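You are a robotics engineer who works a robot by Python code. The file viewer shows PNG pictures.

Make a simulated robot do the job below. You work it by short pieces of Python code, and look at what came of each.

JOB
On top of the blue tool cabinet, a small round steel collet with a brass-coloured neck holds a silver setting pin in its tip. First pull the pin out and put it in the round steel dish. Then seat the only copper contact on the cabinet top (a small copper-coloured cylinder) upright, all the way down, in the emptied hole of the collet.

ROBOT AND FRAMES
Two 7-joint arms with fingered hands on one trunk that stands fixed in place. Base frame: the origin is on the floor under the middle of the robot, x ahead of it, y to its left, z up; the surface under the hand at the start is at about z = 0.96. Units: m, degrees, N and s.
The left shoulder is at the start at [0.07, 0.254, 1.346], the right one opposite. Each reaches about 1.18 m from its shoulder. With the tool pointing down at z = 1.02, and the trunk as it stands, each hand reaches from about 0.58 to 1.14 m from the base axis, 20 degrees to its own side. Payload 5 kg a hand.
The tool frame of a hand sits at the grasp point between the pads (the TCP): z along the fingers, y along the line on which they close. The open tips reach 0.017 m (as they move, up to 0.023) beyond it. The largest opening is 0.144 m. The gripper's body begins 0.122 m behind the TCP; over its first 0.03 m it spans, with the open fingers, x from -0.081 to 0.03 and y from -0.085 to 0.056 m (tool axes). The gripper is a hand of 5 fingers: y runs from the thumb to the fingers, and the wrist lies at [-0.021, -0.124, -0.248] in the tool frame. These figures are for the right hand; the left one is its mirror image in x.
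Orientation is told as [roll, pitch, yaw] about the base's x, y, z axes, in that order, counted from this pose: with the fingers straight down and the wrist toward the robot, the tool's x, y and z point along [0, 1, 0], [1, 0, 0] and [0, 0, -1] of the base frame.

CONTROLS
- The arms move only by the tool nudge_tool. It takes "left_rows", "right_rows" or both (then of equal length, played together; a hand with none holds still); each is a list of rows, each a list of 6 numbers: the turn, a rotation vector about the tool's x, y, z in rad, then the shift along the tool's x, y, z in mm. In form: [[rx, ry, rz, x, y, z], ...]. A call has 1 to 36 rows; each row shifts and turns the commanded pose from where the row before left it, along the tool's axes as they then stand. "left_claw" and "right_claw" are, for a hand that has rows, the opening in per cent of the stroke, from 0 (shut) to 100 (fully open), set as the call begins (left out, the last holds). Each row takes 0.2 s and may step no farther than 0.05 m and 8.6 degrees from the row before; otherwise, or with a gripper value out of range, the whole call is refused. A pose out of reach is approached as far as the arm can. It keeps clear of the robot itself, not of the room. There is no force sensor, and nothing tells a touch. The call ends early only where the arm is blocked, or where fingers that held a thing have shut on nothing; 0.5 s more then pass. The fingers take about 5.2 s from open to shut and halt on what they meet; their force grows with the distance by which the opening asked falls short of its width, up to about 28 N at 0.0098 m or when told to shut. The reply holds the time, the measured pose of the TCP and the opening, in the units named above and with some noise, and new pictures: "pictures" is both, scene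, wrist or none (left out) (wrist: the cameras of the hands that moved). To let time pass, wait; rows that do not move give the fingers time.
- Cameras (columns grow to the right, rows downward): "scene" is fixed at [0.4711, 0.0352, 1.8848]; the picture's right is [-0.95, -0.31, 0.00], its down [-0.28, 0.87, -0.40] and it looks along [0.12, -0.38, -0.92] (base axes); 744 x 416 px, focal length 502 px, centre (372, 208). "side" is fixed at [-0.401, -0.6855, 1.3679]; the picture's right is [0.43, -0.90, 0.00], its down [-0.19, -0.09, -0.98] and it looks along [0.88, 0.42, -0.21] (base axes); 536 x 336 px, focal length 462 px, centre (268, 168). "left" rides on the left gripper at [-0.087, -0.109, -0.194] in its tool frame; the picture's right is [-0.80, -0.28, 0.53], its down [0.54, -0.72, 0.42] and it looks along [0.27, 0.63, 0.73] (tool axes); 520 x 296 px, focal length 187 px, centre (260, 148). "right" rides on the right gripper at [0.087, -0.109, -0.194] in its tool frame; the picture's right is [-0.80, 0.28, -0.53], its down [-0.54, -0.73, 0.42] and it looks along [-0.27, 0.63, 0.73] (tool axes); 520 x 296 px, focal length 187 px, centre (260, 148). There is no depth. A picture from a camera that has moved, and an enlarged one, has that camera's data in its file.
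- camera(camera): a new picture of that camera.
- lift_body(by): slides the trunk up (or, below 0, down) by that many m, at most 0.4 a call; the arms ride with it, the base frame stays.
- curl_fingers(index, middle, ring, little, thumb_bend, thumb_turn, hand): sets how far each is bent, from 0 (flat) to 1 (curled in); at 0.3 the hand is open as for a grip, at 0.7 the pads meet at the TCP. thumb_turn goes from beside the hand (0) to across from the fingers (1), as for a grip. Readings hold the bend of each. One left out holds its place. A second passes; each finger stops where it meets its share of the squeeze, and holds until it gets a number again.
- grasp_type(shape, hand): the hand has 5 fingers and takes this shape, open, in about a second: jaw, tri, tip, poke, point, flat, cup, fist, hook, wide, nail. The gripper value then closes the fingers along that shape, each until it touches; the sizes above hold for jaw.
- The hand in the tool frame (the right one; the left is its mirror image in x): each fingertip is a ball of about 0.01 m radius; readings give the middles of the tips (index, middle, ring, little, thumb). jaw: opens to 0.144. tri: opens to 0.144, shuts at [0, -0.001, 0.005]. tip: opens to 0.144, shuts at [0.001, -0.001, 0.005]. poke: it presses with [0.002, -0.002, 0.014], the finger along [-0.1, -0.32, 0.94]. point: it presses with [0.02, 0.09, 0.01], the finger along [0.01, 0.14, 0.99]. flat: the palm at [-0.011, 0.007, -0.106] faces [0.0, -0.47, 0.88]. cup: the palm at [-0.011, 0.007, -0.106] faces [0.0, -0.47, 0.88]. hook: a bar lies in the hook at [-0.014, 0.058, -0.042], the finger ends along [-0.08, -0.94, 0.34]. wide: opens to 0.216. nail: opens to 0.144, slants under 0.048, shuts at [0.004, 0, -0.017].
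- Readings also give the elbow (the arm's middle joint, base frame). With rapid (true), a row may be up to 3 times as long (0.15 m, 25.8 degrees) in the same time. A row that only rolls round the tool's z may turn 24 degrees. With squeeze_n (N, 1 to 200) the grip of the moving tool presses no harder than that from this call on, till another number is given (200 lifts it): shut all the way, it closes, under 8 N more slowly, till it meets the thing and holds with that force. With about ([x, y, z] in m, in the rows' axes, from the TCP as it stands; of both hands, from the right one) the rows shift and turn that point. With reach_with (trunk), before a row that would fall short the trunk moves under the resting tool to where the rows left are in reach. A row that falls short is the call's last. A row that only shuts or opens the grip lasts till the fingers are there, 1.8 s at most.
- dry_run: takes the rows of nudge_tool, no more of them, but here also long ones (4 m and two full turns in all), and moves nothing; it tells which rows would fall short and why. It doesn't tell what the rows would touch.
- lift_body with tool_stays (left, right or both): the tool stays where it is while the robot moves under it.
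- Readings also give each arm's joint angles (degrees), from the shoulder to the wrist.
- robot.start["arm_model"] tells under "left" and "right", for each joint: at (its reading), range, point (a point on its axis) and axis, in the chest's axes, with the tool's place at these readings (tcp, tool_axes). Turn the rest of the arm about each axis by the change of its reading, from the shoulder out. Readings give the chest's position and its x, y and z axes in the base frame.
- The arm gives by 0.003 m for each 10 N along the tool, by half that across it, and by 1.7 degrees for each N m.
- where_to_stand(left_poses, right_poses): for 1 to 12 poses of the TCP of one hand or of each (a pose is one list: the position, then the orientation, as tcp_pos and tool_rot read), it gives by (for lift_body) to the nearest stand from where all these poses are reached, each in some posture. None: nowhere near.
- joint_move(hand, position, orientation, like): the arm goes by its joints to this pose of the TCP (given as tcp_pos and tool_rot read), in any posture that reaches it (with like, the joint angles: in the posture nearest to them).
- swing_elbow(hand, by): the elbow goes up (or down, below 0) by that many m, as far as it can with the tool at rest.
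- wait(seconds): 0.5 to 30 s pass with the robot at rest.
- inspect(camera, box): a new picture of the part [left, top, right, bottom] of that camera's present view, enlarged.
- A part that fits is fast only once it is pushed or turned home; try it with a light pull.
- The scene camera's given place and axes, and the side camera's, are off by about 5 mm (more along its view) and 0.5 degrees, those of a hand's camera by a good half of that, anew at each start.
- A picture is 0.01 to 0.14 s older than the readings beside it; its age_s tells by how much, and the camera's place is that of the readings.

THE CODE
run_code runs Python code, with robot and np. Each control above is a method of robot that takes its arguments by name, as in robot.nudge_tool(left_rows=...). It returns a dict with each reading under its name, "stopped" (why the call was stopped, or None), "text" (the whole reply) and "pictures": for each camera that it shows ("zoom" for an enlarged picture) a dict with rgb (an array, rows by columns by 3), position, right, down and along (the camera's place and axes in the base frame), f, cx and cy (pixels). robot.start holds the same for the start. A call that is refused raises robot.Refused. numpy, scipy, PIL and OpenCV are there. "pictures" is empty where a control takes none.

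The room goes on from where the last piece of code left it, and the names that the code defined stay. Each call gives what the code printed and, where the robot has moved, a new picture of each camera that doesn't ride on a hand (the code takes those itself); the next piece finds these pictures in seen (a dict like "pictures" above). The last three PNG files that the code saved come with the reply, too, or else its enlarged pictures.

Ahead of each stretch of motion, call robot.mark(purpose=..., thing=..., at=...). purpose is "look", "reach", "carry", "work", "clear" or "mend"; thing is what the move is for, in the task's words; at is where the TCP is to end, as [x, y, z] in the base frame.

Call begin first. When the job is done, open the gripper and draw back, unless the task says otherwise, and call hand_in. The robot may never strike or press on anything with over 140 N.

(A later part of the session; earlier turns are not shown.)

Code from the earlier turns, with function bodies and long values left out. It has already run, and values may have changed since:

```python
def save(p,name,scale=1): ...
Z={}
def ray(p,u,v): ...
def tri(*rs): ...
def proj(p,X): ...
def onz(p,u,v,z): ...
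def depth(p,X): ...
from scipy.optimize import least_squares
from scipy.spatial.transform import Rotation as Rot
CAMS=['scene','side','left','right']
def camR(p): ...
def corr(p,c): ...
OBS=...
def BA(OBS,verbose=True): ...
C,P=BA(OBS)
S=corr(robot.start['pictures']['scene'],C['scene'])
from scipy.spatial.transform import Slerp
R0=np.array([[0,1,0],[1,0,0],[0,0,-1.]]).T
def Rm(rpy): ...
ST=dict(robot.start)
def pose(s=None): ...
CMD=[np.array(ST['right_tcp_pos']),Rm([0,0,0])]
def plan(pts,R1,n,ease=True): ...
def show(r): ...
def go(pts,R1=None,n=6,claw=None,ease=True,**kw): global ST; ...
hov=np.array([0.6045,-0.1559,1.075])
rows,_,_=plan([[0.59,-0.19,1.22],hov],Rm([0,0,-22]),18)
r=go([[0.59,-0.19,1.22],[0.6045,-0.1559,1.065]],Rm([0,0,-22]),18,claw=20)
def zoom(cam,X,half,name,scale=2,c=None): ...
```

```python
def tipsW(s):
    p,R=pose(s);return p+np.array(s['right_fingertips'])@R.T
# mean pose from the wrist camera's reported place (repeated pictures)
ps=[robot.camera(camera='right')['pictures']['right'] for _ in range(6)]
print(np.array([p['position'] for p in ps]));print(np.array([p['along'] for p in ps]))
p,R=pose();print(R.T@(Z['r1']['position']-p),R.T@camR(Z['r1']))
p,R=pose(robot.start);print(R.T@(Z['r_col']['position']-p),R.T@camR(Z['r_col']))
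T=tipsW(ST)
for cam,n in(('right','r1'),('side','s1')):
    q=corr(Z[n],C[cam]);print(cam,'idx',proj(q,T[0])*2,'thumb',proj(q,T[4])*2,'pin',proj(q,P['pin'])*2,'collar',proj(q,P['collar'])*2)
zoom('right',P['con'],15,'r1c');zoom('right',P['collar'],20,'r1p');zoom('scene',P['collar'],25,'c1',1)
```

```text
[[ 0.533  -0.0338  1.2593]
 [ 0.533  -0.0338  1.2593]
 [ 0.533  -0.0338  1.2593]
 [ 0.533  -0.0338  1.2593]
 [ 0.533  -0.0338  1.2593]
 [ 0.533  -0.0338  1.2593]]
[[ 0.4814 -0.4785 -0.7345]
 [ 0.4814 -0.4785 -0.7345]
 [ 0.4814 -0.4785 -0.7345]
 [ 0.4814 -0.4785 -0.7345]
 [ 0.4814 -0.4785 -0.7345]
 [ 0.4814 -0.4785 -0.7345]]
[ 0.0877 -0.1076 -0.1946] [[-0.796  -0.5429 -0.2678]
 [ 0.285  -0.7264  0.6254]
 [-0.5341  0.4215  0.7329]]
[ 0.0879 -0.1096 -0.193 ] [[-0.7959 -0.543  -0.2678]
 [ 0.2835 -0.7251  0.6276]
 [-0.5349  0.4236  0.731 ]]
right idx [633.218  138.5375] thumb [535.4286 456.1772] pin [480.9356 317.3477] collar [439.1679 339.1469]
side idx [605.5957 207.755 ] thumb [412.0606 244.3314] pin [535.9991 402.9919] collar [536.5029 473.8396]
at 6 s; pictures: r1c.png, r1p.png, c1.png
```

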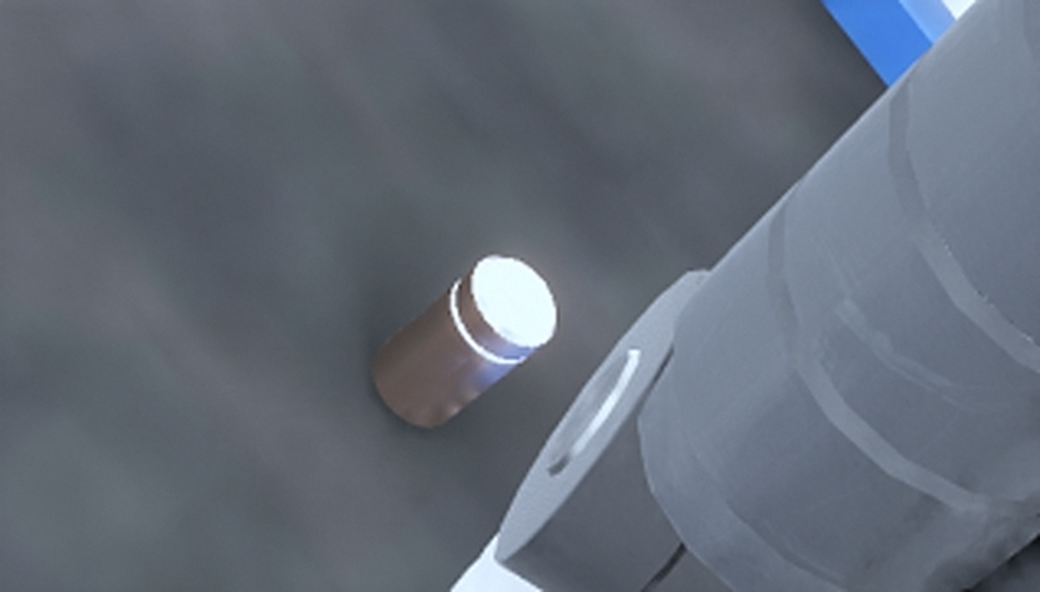

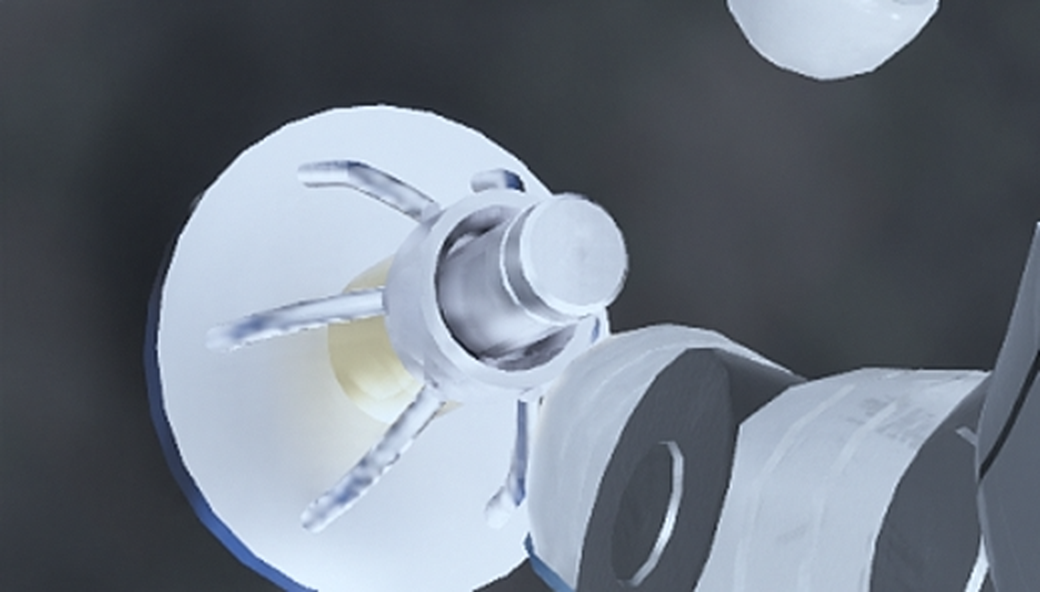

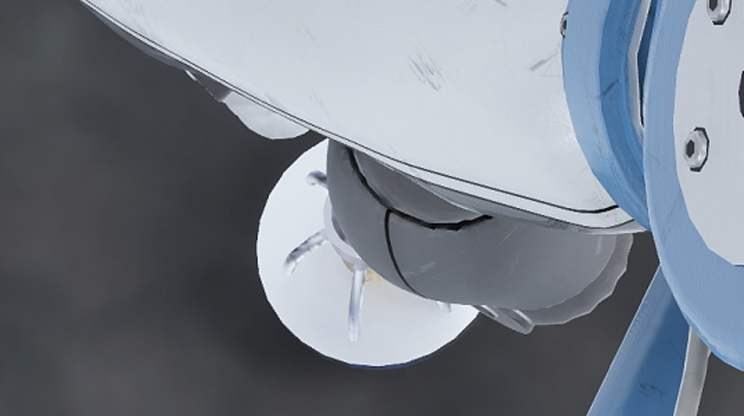

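```python
MS=[]
def addm(s,cam):
    p,R=pose(s);MS.append((R.T@(cam['position']-p),R.T@camR(cam)))
addm(robot.start,Z['r_col']);addm(ST,Z['r1'])
MP=np.array([0.0873,-0.1088,-0.1939]);MR=Rot.from_matrix([m[1] for m in MS]).mean().as_matrix()
def tcp(cam=None):
    cam=cam or robot.camera(camera='right')['pictures']['right']
    R=camR(cam)@MR.T
    return np.array(cam['position'])-R@MP,R
def rpy(R): return Rot.from_matrix(R@R0.T).as_euler('xyz',degrees=True)
p,R=tcp();print(p,rpy(R));p0,Rs0=tcp(Z['r_col']);print(p0,rpy(Rs0))
T=p+np.array(ST['right_fingertips'])@R.T;T0=p0+np.array(robot.start['right_fingertips'])@Rs0.T
KN=[('side','s1',T[0],611/2,207/2),('side','s1',T[4],414/2,242/2),('right','r1',T[0],632/2,145/2),
    ('side','sd_f',T0[0],420/2,410/2),('side','sd_f',T0[1],582/2,420/2),('side','sd_f',T0[2],740/2,394/2),('side','sd_f',T0[4],224/2,492/2)]
OBS+=[('pin','right','r1p',573/2,255/2,.0003),('collar','right','r1p',513/2,288/2,.0003),('con','right','r1c',514/2,302/2,.0003)]
def BA(OBS,KN,verbose=True):
    names=sorted({o[0] for o in OBS})
    X0=np.concatenate([tri(*[ray(Z[o[2]],o[3],o[4]) for o in OBS if o[0]==n])[0] for n in names])
    sg=np.array([[.004,.004,.007,.007,.007,.007]]*2+[[.002,.002,.004,.004,.004,.004]]*2)
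    def f(x):
        C=x[:24].reshape(4,6);P=x[24:].reshape(-1,3);r=[(C/sg).ravel()]
        for o in OBS:
            q=corr(Z[o[2]],C[CAMS.index(o[1])]);X=P[names.index(o[0])]
            s=(0.003 if o[0]=='dish' else 0.0004) if len(o)<6 else o[5]
            r.append((proj(q,X)-o[3:5])*depth(q,X)/q['f']/s)
        for c,n,X,u,v in KN:
            q=corr(Z[n],C[CAMS.index(c)]);r.append((proj(q,X)-[u,v])*depth(q,X)/q['f']/0.0005)
        return np.concatenate(r)
    s=least_squares(f,np.r_[np.zeros(24),X0],x_scale=1e-3)
    cov=np.linalg.inv(s.jac.T@s.jac);sd=np.sqrt(np.diag(cov))
    C=dict(zip(CAMS,s.x[:24].reshape(4,6)));P=dict(zip(names,s.x[24:].reshape(-1,3)))
    if verbose:
        for i,n in enumerate(names): print(n,P[n],sd[24+3*i:27+3*i])
        for c in C: print(c,C[c])
        print('res',np.round(s.fun[24:],1))
    return C,P
C,P=BA(OBS,KN)
print('pin in tool',R.T@(P['pin']-p))
```

```text
[ 0.6014 -0.1546  1.0649] [  0.1015   0.1835 -21.7043]
[ 0.495  -0.4886  1.2881] [0.0985 0.1165 0.0043]
collar [ 0.6061 -0.1552  1.0079] [0.0006 0.0004 0.0005]
con [ 0.7676 -0.2532  0.9818] [0.0006 0.0005 0.0006]
disc [ 0.6057 -0.1547  0.98  ] [0.0007 0.0005 0.0006]
dish [ 0.6339 -0.4328  1.0001] [0.0027 0.0019 0.0031]
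pin [ 0.6062 -0.155   1.0222] [0.0005 0.0004 0.0005]
scene [-0.0002  0.0018 -0.0006 -0.0084  0.0036 -0.0002]
side [-0.0004  0.0021  0.0035  0.0004 -0.0025 -0.0021]
left [ 0.0001 -0.0019  0.0015  0.0025 -0.0003 -0.0024]
right [-0.0006 -0.0013 -0.0028 -0.0001 -0.0008 -0.003 ]
res [-0.8 -0.2  0.2  0.2 -0.7  0.4  0.1 -0.5  0.8 -0.2  0.  -0.6  0.6  0.6
 -0.6 -0.2  1.  -0.2 -0.   0.1  0.3 -0.2 -0.5  0.5  0.  -0.2  0.6  0.2
 -0.9  0.4  1.2 -0.5  0.4 -0.  -0.8  0.6 -0.  -0.3 -1.   0.1  0.3  0.3
  0.7 -0.8 -1.  -0.1 -0.5  1.4  1.2 -1.   0.3 -0. ]
pin in tool [0.0013 0.0047 0.0426]
at 6 s; pictures: none, as the robot has not moved
```

```python
PC=np.array([0.001,-0.0006,0.005])
def sync(): CMD[0],CMD[1]=tcp()
def after():
    cam=robot.camera(camera='right')['pictures']['right'];addm(ST,cam)
    p,R=tcp(cam);print(' true',p,rpy(R),'err mm',(p-CMD[0])*1000,'pinch',p+R@PC);return p,R
RG=Rm([0,-3.5,-22])
tgt=np.array([0.6061,-0.1551,1.018])-RG@PC
robot.mark(purpose='reach',thing='silver setting pin',at=tgt.tolist())
sync();r=go([tgt+[0,0,0.025],tgt],RG,7,claw=16)
p,R=after()
zoom('right',P['pin'],22,'r2');zoom('side',P['pin'],19,'s2')
print('pin in tool',R.T@(P['pin']-p))
for cam,n in(('right','r2'),('side','s2')):
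    q=corr(Z[n],C[cam]);T=p+np.array(ST['right_fingertips'])@R.T;print(cam,'idx',proj(q,T[0])*2,'thumb',proj(q,T[4])*2,'pin',proj(q,P['pin'])*2,'collar',proj(q,P['collar'])*2)
```

```text
t 7.6 stopped None pos [0.6071, -0.1551, 1.0237] rot [-0.3, -3.3, -22.3] w 0.0243
 tips [[0.0032, 0.0213, 0.0059], [-0.0148, -0.0053, -0.0675], [-0.0356, -0.0099, -0.0781], [-0.0509, -0.0112, -0.0878], [0.0002, -0.0226, 0.0039]] bend [0.63, 0.93, 0.95, 0.96, 0.63, 1.0] q [-65.0, 146.7, 50.6, 133.3, 52.3, -80.5, 128.8] elbow [0.4505, -0.4883, 1.4959] chest [0.0088, -0.0003, 1.347]
 cmd [ 0.606  -0.1561  1.023 ]
 true [ 0.6084 -0.1557  1.0235] [ -0.1519  -3.3893 -22.2266] err mm [2.4234 0.4335 0.4758] pinch [ 0.6085 -0.1547  1.0185]
pin in tool [-0.0002 -0.0024  0.0011]
right idx [538.8238  86.0141] thumb [434.9695 492.5582] pin [520.8125 293.1026] collar [444.112  337.7399]
side idx [646.1674 325.1338] thumb [427.7774 392.7254] pin [536.0324 339.6845] collar [537.7903 434.6275]
at 8 s; pictures: scene, side, r2.png, s2.png
```

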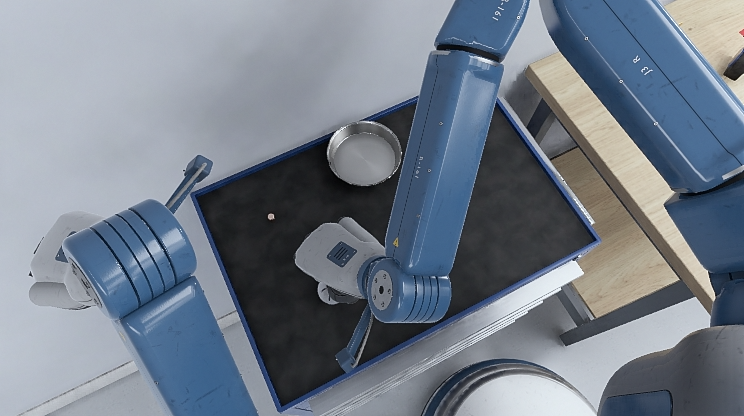

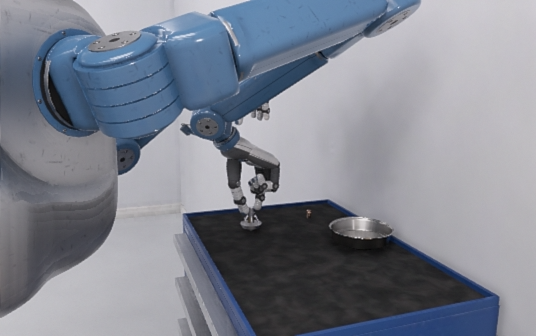

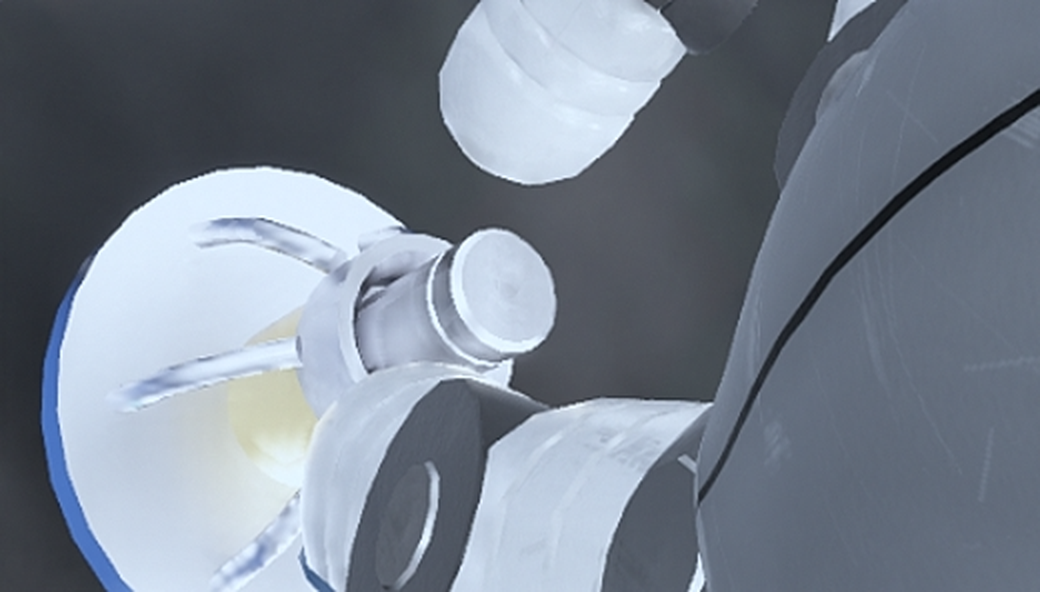

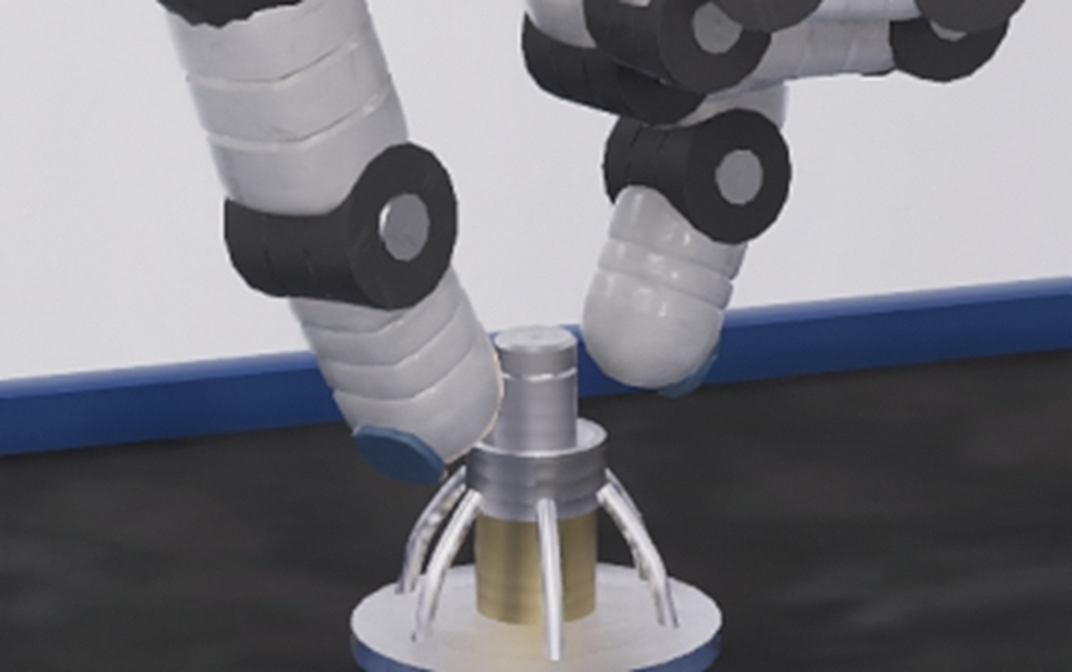

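```python
def anchor(n,X,u,v):
    # wrist camera shifted so that known point X falls on its pixel
    q=corr(Z[n],C['right']);o,d=ray(q,u,v);w=X-o
    sh=w-d*(w@d);q['position']=q['position']+sh;return q,sh
q,sh=anchor('r2',P['pin'],503/2,292/2);print('shift',sh*1000)
s=corr(Z['s2'],C['side'])
I,e1=tri(ray(q,531/2,92/2),ray(s,651/2,322/2));Th,e2=tri(ray(q,425/2,487/2),ray(s,425/2,390/2))
print(I,e1,Th,e2)
Ry=Rm([0,0,-22])
print('idx-pin',Ry.T@(I-P['pin'])*1000,'thumb-pin',Ry.T@(Th-P['pin'])*1000)
print('tool',R.T@(I-p-sh)*1000,R.T@(Th-p-sh)*1000,R.T@(P['pin']-p-sh)*1000)
```

```text
shift [-0.1929 -1.4327  0.8732]
[ 0.629  -0.1618  1.0194] [np.float64(0.00027294495493885527), np.float64(0.0002729449549384954)] [ 0.5877 -0.1471  1.019 ] [np.float64(0.0004726023260908489), np.float64(0.0004726023260907599)]
idx-pin [ 2.2088 23.7288  2.7956] thumb-pin [  0.4113 -20.0172   3.2425]
tool [ 3.5183 20.6603  6.1563] [  1.5421 -23.0282   4.0218] [ 1.2046 -2.8529  1.9694]
at 8 s; pictures: none, as the robot has not moved
```

```python
def rel(d,n=2,claw=None,R1=None,ease=True,**kw):
    return go([CMD[0]+np.array(d)],R1,n,claw,ease,**kw)
def grip(claw,n=1,**kw):
    global ST
    r=robot.nudge_tool(right_rows=[[0.]*6]*n,right_claw=claw,**kw);ST=r;show(r)
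    if r['stopped']: print(r['text'])
    return r
CMD[0]=p+sh;CMD[1]=R
rel(Ry@np.array([-0.0011,-0.0025,0.0008]),1)
grip(0,1,squeeze_n=15)
p,R=after()
zoom('right',P['pin'],22,'r3');zoom('side',P['pin'],19,'s3');
```

```text
t 8.4 stopped None pos [0.6038, -0.1551, 1.0235] rot [-0.3, -3.3, -22.3] w 0.0253
 tips [[0.0043, 0.0205, 0.0063], [-0.0152, -0.0051, -0.066], [-0.0356, -0.0099, -0.0781], [-0.0509, -0.0112, -0.0878], [0.0002, -0.0226, 0.0039]] bend [0.64, 0.93, 0.95, 0.96, 0.63, 1.0] q [-65.1, 146.7, 50.5, 133.7, 52.1, -80.7, 129.2] elbow [0.4461, -0.4884, 1.4974] chest [0.0087, -0.0003, 1.347]
 cmd [ 0.6055 -0.1572  1.0236]
t 10.3 stopped None pos [0.6039, -0.155, 1.0234] rot [-0.3, -3.3, -22.3] w 0.0109
 tips [[0.0036, 0.0136, 0.0046], [-0.0134, -0.005, -0.0758], [-0.0354, -0.0102, -0.0863], [-0.0517, -0.01, -0.0949], [-0.0007, -0.0132, 0.0035]] bend [0.68, 0.97, 0.99, 1.0, 0.68, 1.0] q [-65.1, 146.7, 50.6, 133.7, 52.2, -80.7, 129.2] elbow [0.4461, -0.4884, 1.4974] chest [0.0088, -0.0002, 1.347]
 true [ 0.6048 -0.1559  1.0225] [ -0.1538  -3.3131 -22.2646] err mm [-0.6938  1.3526 -1.0297] pinch [ 0.6049 -0.1548  1.0175]
at 10 s; pictures: scene, side, r3.png, s3.png
```

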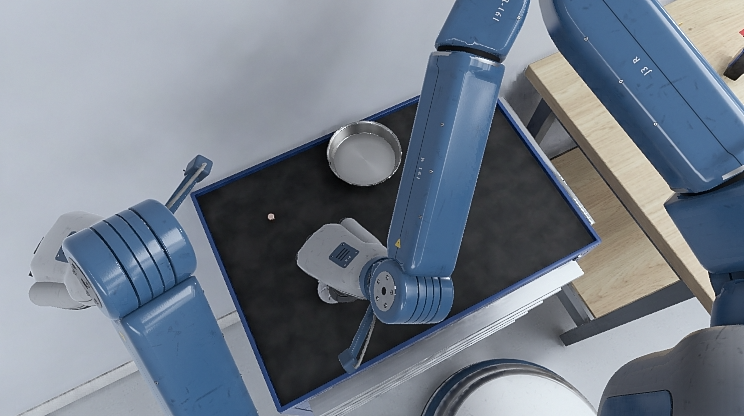

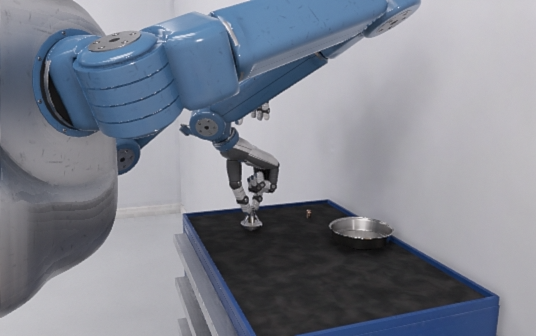

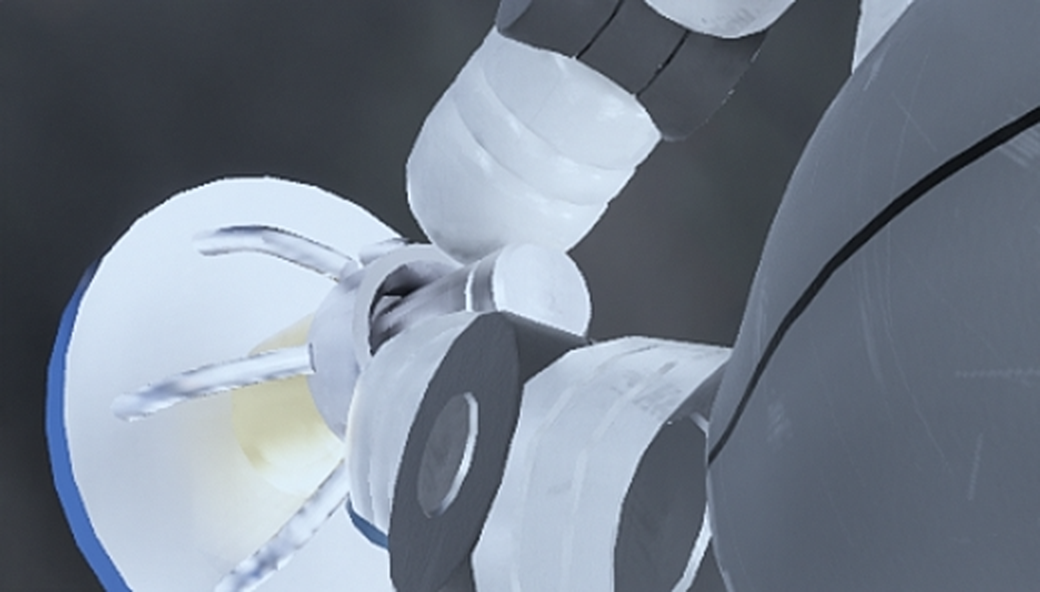

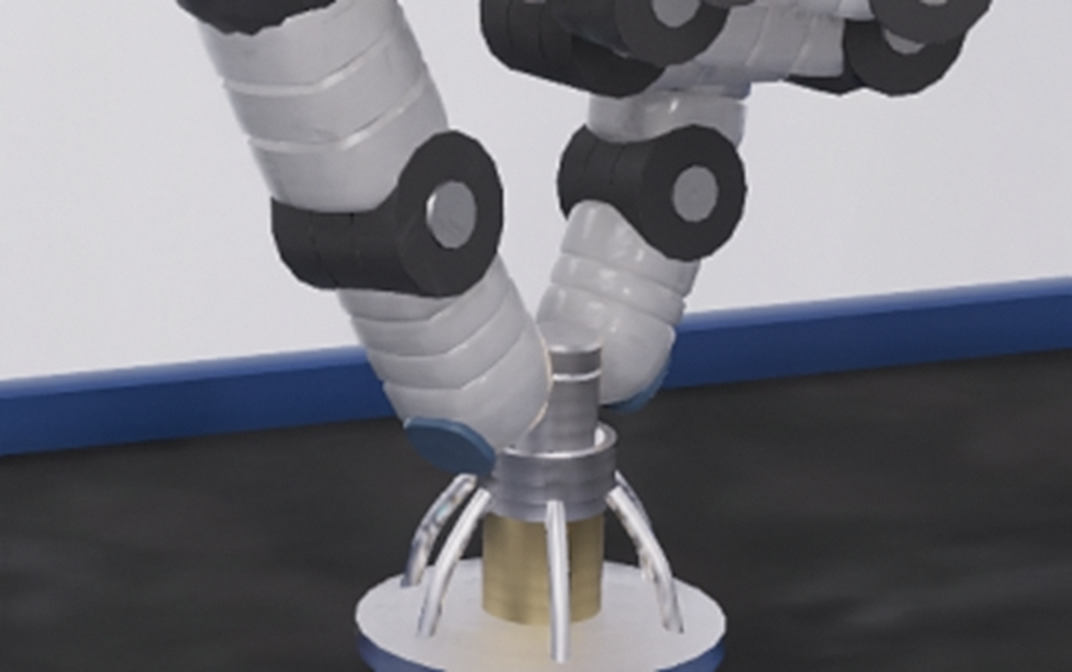

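```python
q=corr(Z['r3'],C['right']);s=corr(Z['s3'],C['side'])
I,e1=tri(ray(q,500/2,177/2),ray(s,606/2,344/2));Th,e2=tri(ray(q,472/2,432/2),ray(s,473/2,375/2));Pn,e3=tri(ray(q,542/2,304/2),ray(s,560/2,340/2))
print(I,e1,Th,e2,Pn,e3)
print('idx-pin',Ry.T@(I-Pn)*1000,'thumb-pin',Ry.T@(Th-Pn)*1000,'pin moved',Ry.T@(Pn-P['pin'])*1000)
print('tool',R.T@(I-p)*1000,R.T@(Th-p)*1000,R.T@(Pn-p)*1000)
p_=robot.inspect(camera='side',box=[232,200,272,238])['pictures']['zoom'];save(p_,'a.png',2)
zoom('right',P['pin'],16,'r3b');zoom('scene',P['collar'],25,'c3',1);
```

```text
[ 0.6207 -0.1581  1.0174] [np.float64(0.000933894411996693), np.float64(0.0009338944119965262)] [ 0.5934 -0.1512  1.0198] [np.float64(0.00027315156153664207), np.float64(0.00027315156153650356)] [ 0.6059 -0.1585  1.0223] [np.float64(0.000622492919602463), np.float64(0.0006224929196025166)]
idx-pin [ 5.8729 13.5257  4.8919] thumb-pin [  2.0593 -14.3399   2.5346] pin moved [-3.3248  1.0977 -0.0492]
tool [ 3.9521 15.2053  6.0291] [ -0.0008 -12.4596   2.077 ] [-1.9984  2.0121  0.3812]
at 10 s; pictures: a.png, r3b.png, c3.png
```

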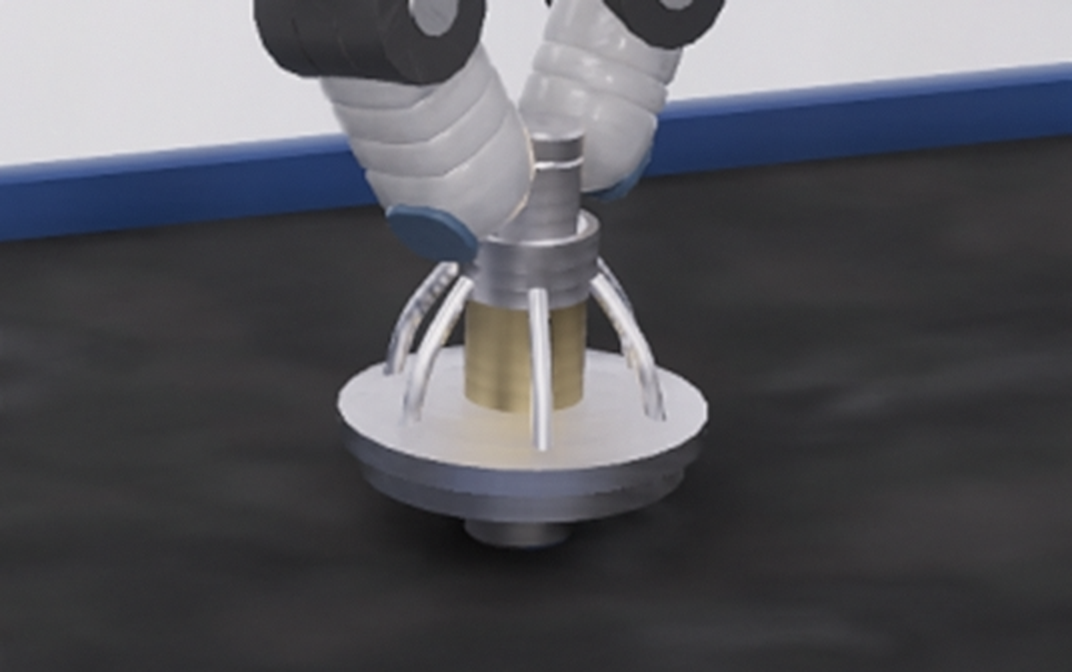

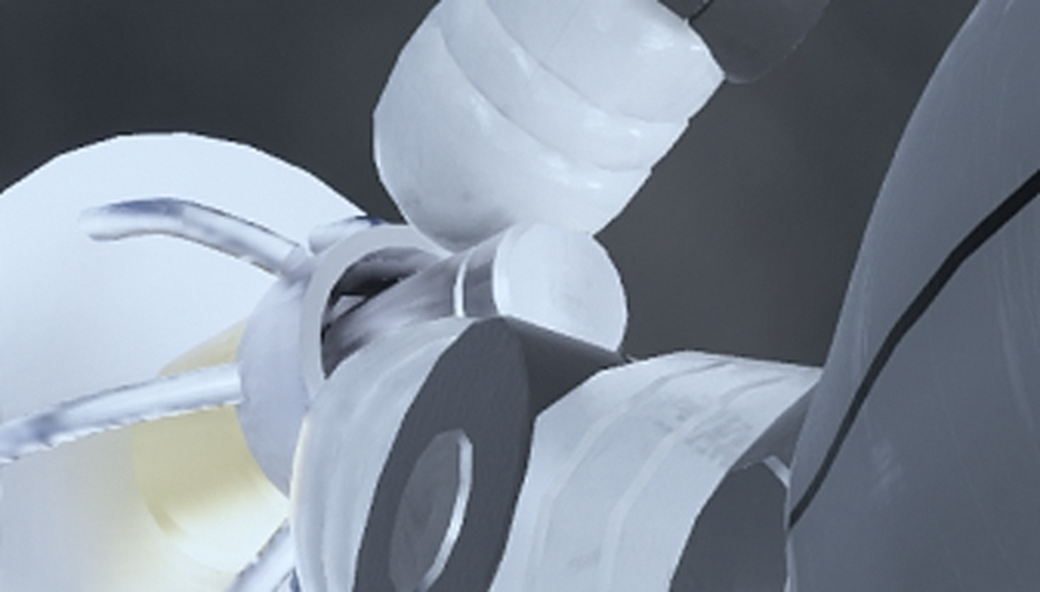

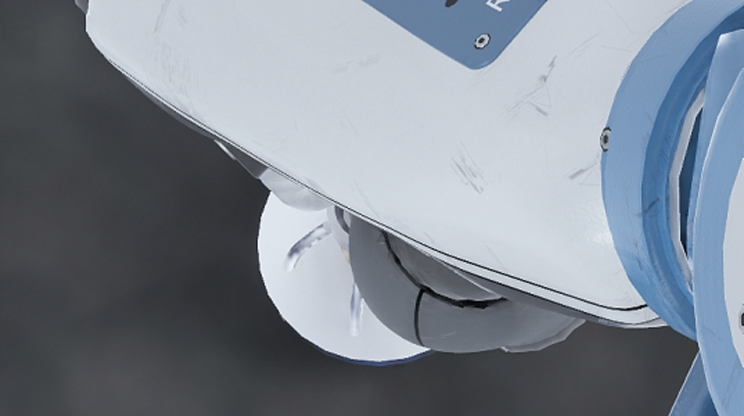

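```python
robot.mark(purpose='work',thing='pull the silver setting pin out of the collet',at=(CMD[0]+[0,0.002,0.03]).tolist())
BOXR=[215,165,293,209];BOXS=[220,188,282,226]
def fz(cam,box,name,scale=2):
    q=robot.inspect(camera=cam,box=box)['pictures']['zoom'];q['state']=ST;Z[name]=q;save(q,name+'.png',scale);return q
fz('right',BOXR,'r3c')
d=Ry@np.array([0.0025,-0.0008,0])
go([CMD[0]+d,CMD[0]+d+[0,0,0.004]],None,2,ease=False,squeeze_n=5)
p,R=after()
fz('right',BOXR,'r4');fz('side',[232,200,272,238],'s4');
```

```text
t 11.3 stopped None pos [0.6037, -0.1532, 1.0262] rot [-0.3, -3.5, -22.3] w 0.0101
 tips [[0.0019, 0.0149, 0.0051], [-0.0118, -0.0038, -0.081], [-0.0353, -0.0074, -0.0908], [-0.0515, -0.0079, -0.0991], [-0.002, -0.0125, 0.0041]] bend [0.67, 1.0, 1.0, 1.0, 0.68, 1.0] q [-65.4, 146.5, 51.5, 133.7, 52.6, -81.4, 128.8] elbow [0.4453, -0.4913, 1.496] chest [0.0085, -0.0014, 1.3459]
 cmd [ 0.6057 -0.1546  1.0276]
 true [ 0.6036 -0.1533  1.0266] [ -0.1741  -3.3852 -22.261 ] err mm [-2.0906  1.2881 -0.9478] pinch [ 0.6037 -0.1523  1.0216]
at 11 s; pictures: scene, side, r3c.png, r4.png, s4.png
```

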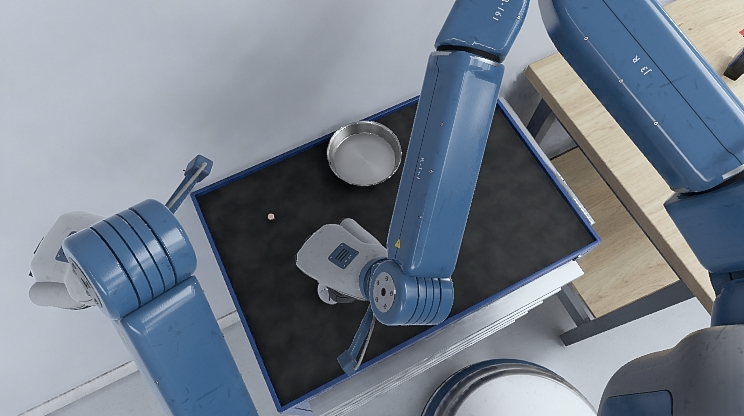

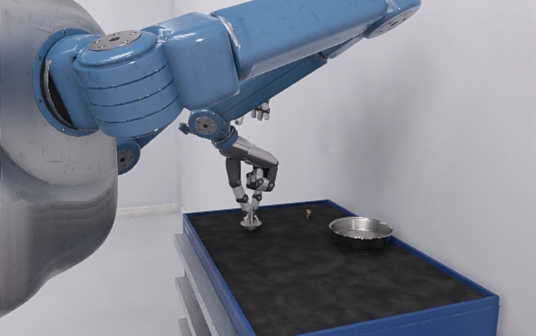

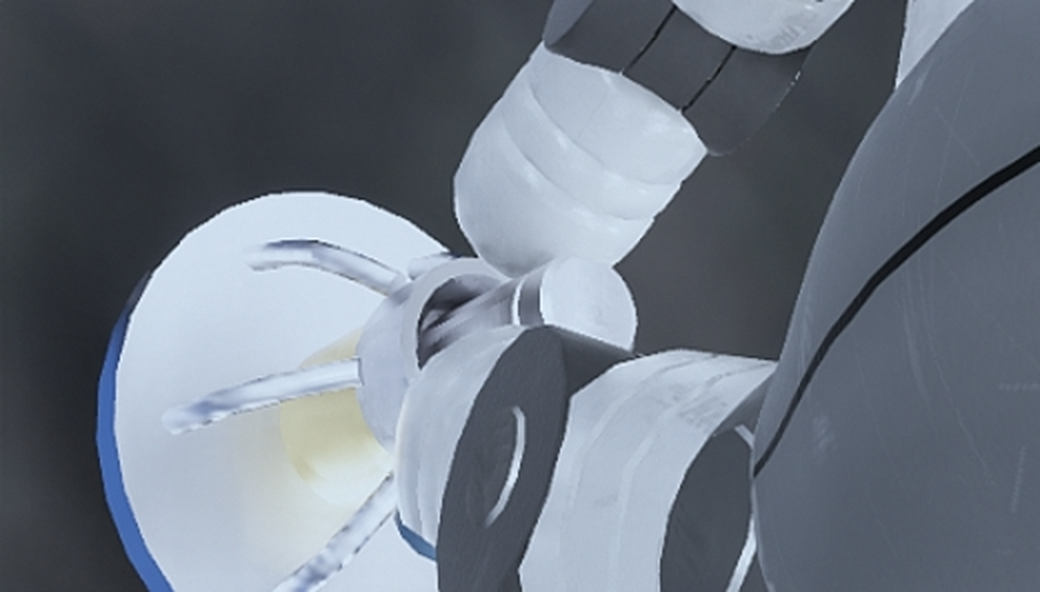

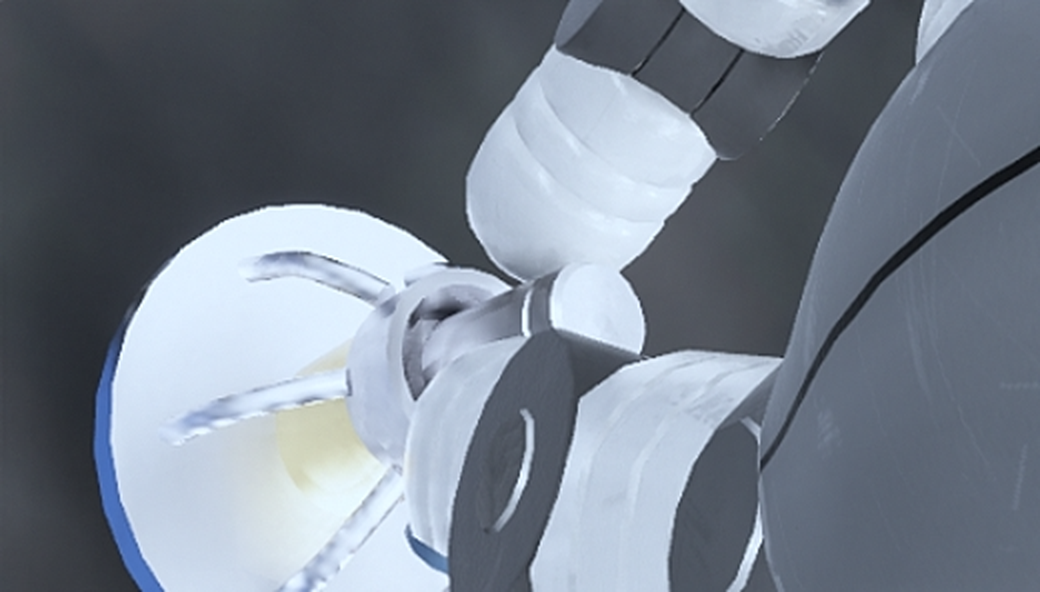

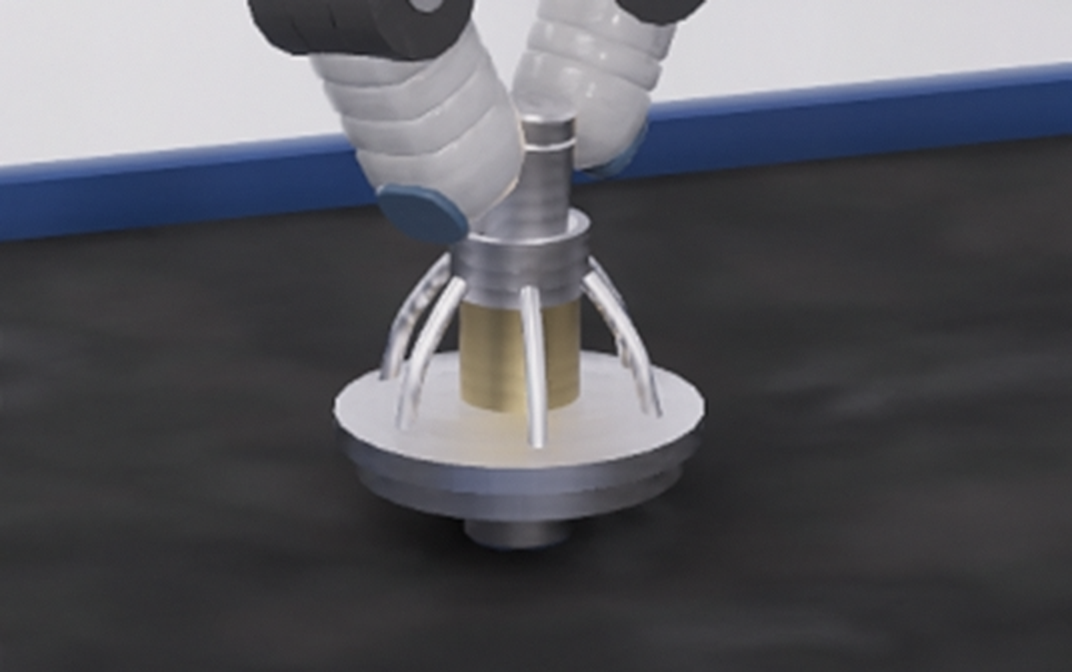

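```python
d=Ry@np.array([0.001,0,0])
go([CMD[0]+d+[0,0,0.001],CMD[0]+d+[0,0,0.01],CMD[0]+d+[0,0,0.026]],None,6)
p,R=after()
fz('right',BOXR,'r5');fz('side',[226,190,276,235],'s5');
```

```text
t 12.8 stopped None pos [0.605, -0.1525, 1.0522] rot [-0.2, -3.4, -22.2] w 0.0079
 tips [[0.0007, 0.014, 0.0047], [-0.0118, -0.0038, -0.081], [-0.0351, -0.0069, -0.09], [-0.052, -0.0084, -0.0977], [-0.0041, -0.0128, 0.0036]] bend [0.67, 0.99, 1.0, 1.0, 0.69, 1.0] q [-62.8, 146.0, 52.7, 134.0, 55.6, -81.3, 127.1] elbow [0.4391, -0.4899, 1.5137] chest [0.0083, -0.0015, 1.3459]
 cmd [ 0.6061 -0.1537  1.0536]
 true [ 0.6044 -0.1526  1.052 ] [ -0.2433  -3.3881 -22.2313] err mm [-1.6851  1.0836 -1.5357] pinch [ 0.6045 -0.1516  1.047 ]
at 13 s; pictures: scene, side, r5.png, s5.png
```

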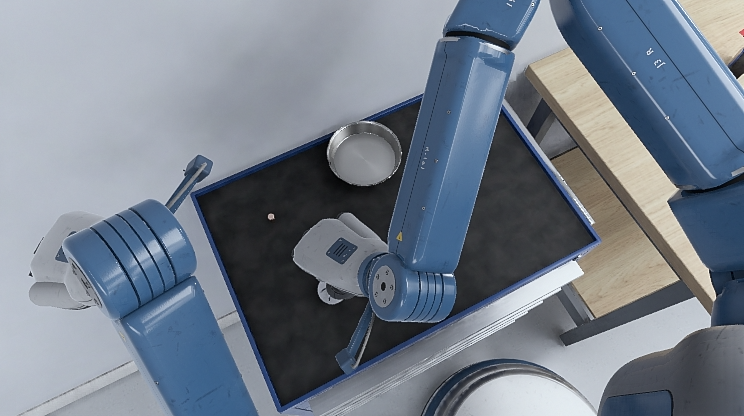

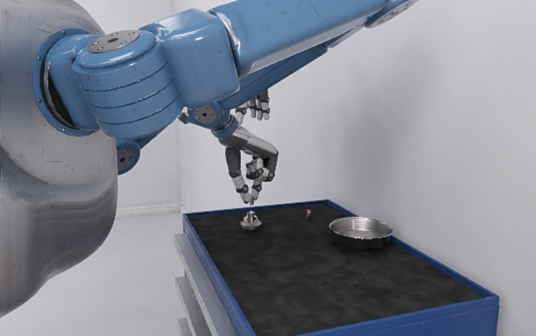

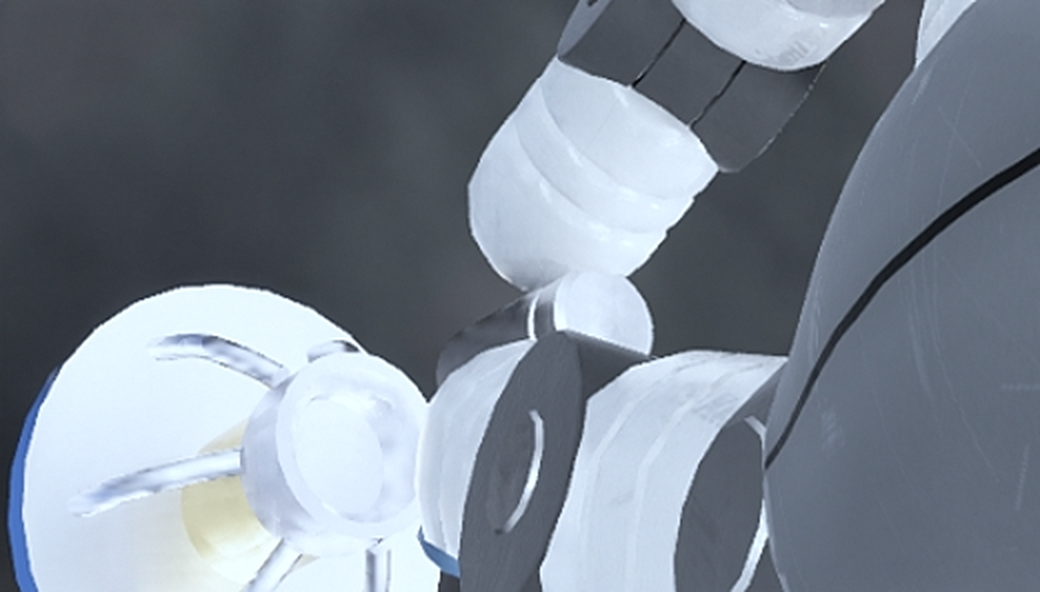

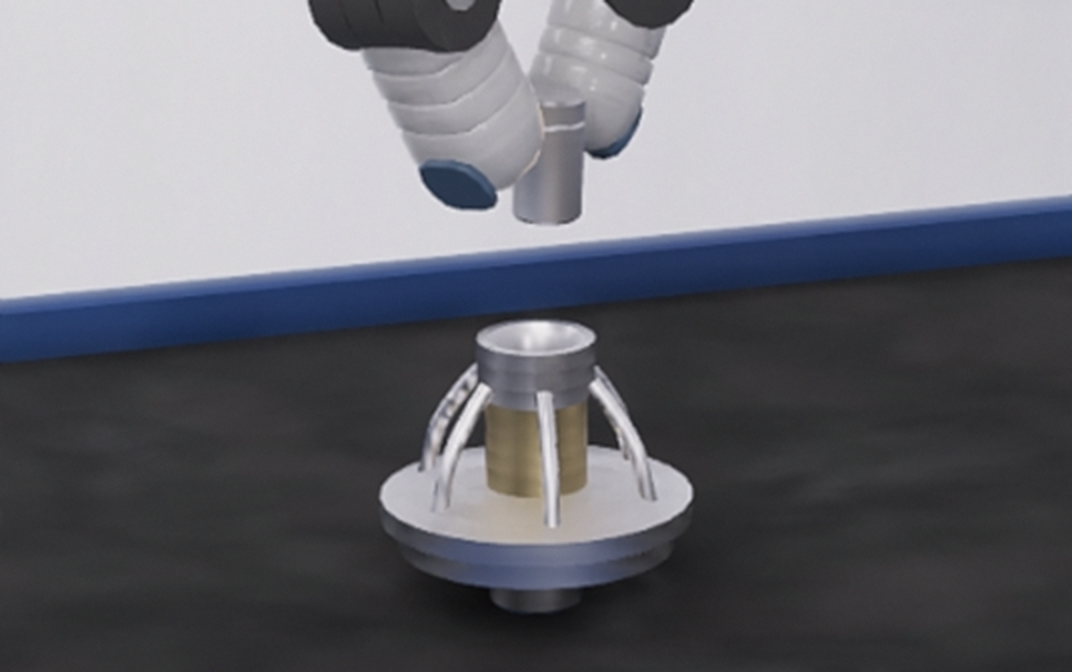

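```python
sc=corr(Z['sc_dish'],C['scene']);sd=corr(Z['sd_dish'],C['side'])
def fitc(obs,x0):
    def f(x): return [np.linalg.norm(onz(q,u,v,x[2])[:2]-x[:2])-x[3] for q,u,v in obs]
    s=least_squares(f,x0,x_scale=1e-3);return s.x,np.round(s.fun*1000,1)
print('floor',fitc([(sc,216,240),(sc,524,240),(sc,370,105),(sc,262,141),(sc,480,145),(sd,275,147),(sd,122,166),(sd,430,186),(sd,350,157)],[.634,-.433,.968,.063]))
print('rim',fitc([(sc,182,208),(sc,556,208),(sc,370,43),(sc,370,371),(sd,63,120),(sd,496,152),(sd,240,62),(sd,320,206)],[.634,-.433,1,.075]))
S=corr(seen['scene'],C['scene'])
for uv in [(293,258),(305,232),(325,219),(350,212),(375,232)]:
    print(uv,[np.round(R.T@(onz(S,*uv,z)-p),3) for z in(1.12,1.17)])
RD=Rm([0,-3.4,-38]);tD=np.array([0.622,-0.420,0.995])
rows,_,_=plan([CMD[0]+[0,-0.03,0.03],tD+[0,0.0,0.11],tD+[0,0,0.05],tD],RD,11)
print(robot.dry_run(right_rows=rows)['text'],np.round(np.linalg.norm(np.array(rows)[:,3:],axis=1)))
```

```text
floor (array([ 0.6365, -0.4343,  0.9729,  0.0632]), array([-0.1,  0.4, -0.8,  0.4, -0.2, -0.3, -0.1,  0.4,  0.3]))
rim (array([ 0.6362, -0.434 ,  1.0016,  0.0753]), array([-0.3, -0.4, -0.4, -0.2, -0.3, -0.2,  0.9,  1. ]))
(293, 258) [array([ 0.02 ,  0.057, -0.065]), array([ 0.027,  0.044, -0.116])]
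(305, 232) [array([-0.024,  0.073, -0.064]), array([-0.015,  0.059, -0.115])]
(325, 219) [array([-0.062,  0.064, -0.064]), array([-0.05 ,  0.05 , -0.115])]
(350, 212) [array([-0.098,  0.04 , -0.065]), array([-0.083,  0.028, -0.116])]
(375, 232) [array([-0.097, -0.014, -0.068]), array([-0.083, -0.022, -0.119])]
every row is in reach
right fingertips at the last pose, as now bent (base frame): [[0.632, -0.427, 0.991], [0.606, -0.423, 1.075], [0.589, -0.439, 1.084], [0.577, -0.451, 1.092], [0.608, -0.414, 0.99]] [ 7. 20. 30. 38. 42. 43. 42. 37. 30. 20.  7.]
at 13 s; pictures: scene, side
```

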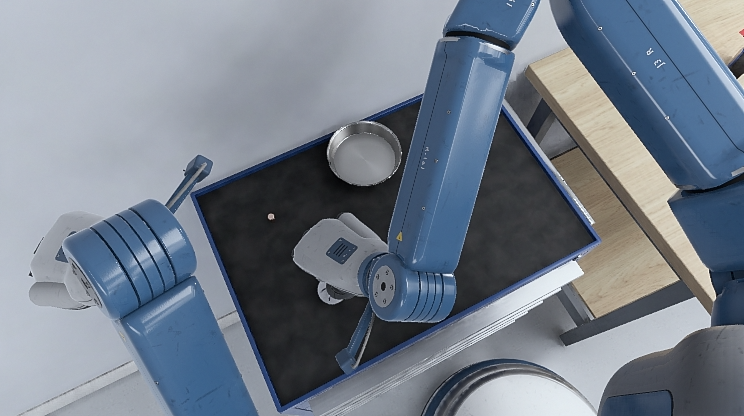

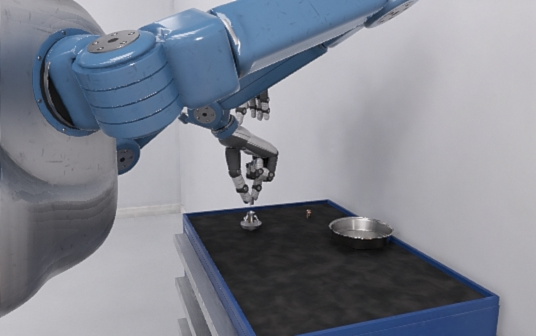

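```python
RD=Rm([0,-3.4,-30]);tD=np.array([0.623,-0.419,0.9972])
robot.mark(purpose='carry',thing='silver setting pin to the round steel dish',at=tD.tolist())
CMD[0]=(p+np.array(ST['right_tcp_pos']))/2;CMD[1]=R
go([CMD[0]+[0,-0.03,0.03],tD+[0,0.0,0.11],tD+[0,0,0.05],tD],RD,11)
p,R=after()
fz('right',BOXR,'r6');fz('side',[320,200,400,250],'s6');zoom('scene',tD,40,'c6',1);
```

```text
t 15.5 stopped None pos [0.6226, -0.4186, 0.999] rot [0.2, -3.8, -30.1] w 0.008
 tips [[0.0007, 0.014, 0.0047], [-0.0118, -0.0038, -0.081], [-0.0351, -0.0069, -0.09], [-0.052, -0.0084, -0.0977], [-0.0041, -0.0128, 0.0036]] bend [0.67, 0.99, 1.0, 1.0, 0.68, 1.0] q [-50.9, 116.4, 27.8, 130.8, 40.3, -67.1, 110.6] elbow [0.2632, -0.667, 1.4608] chest [0.0078, -0.0019, 1.3454]
 cmd [ 0.623  -0.419   0.9972]
 true [ 0.6223 -0.4186  0.9992] [  0.2004  -3.7165 -30.2245] err mm [-0.7151  0.3636  1.9567] pinch [ 0.6226 -0.4176  0.9941]
at 16 s; pictures: scene, side, r6.png, s6.png, c6.png
```

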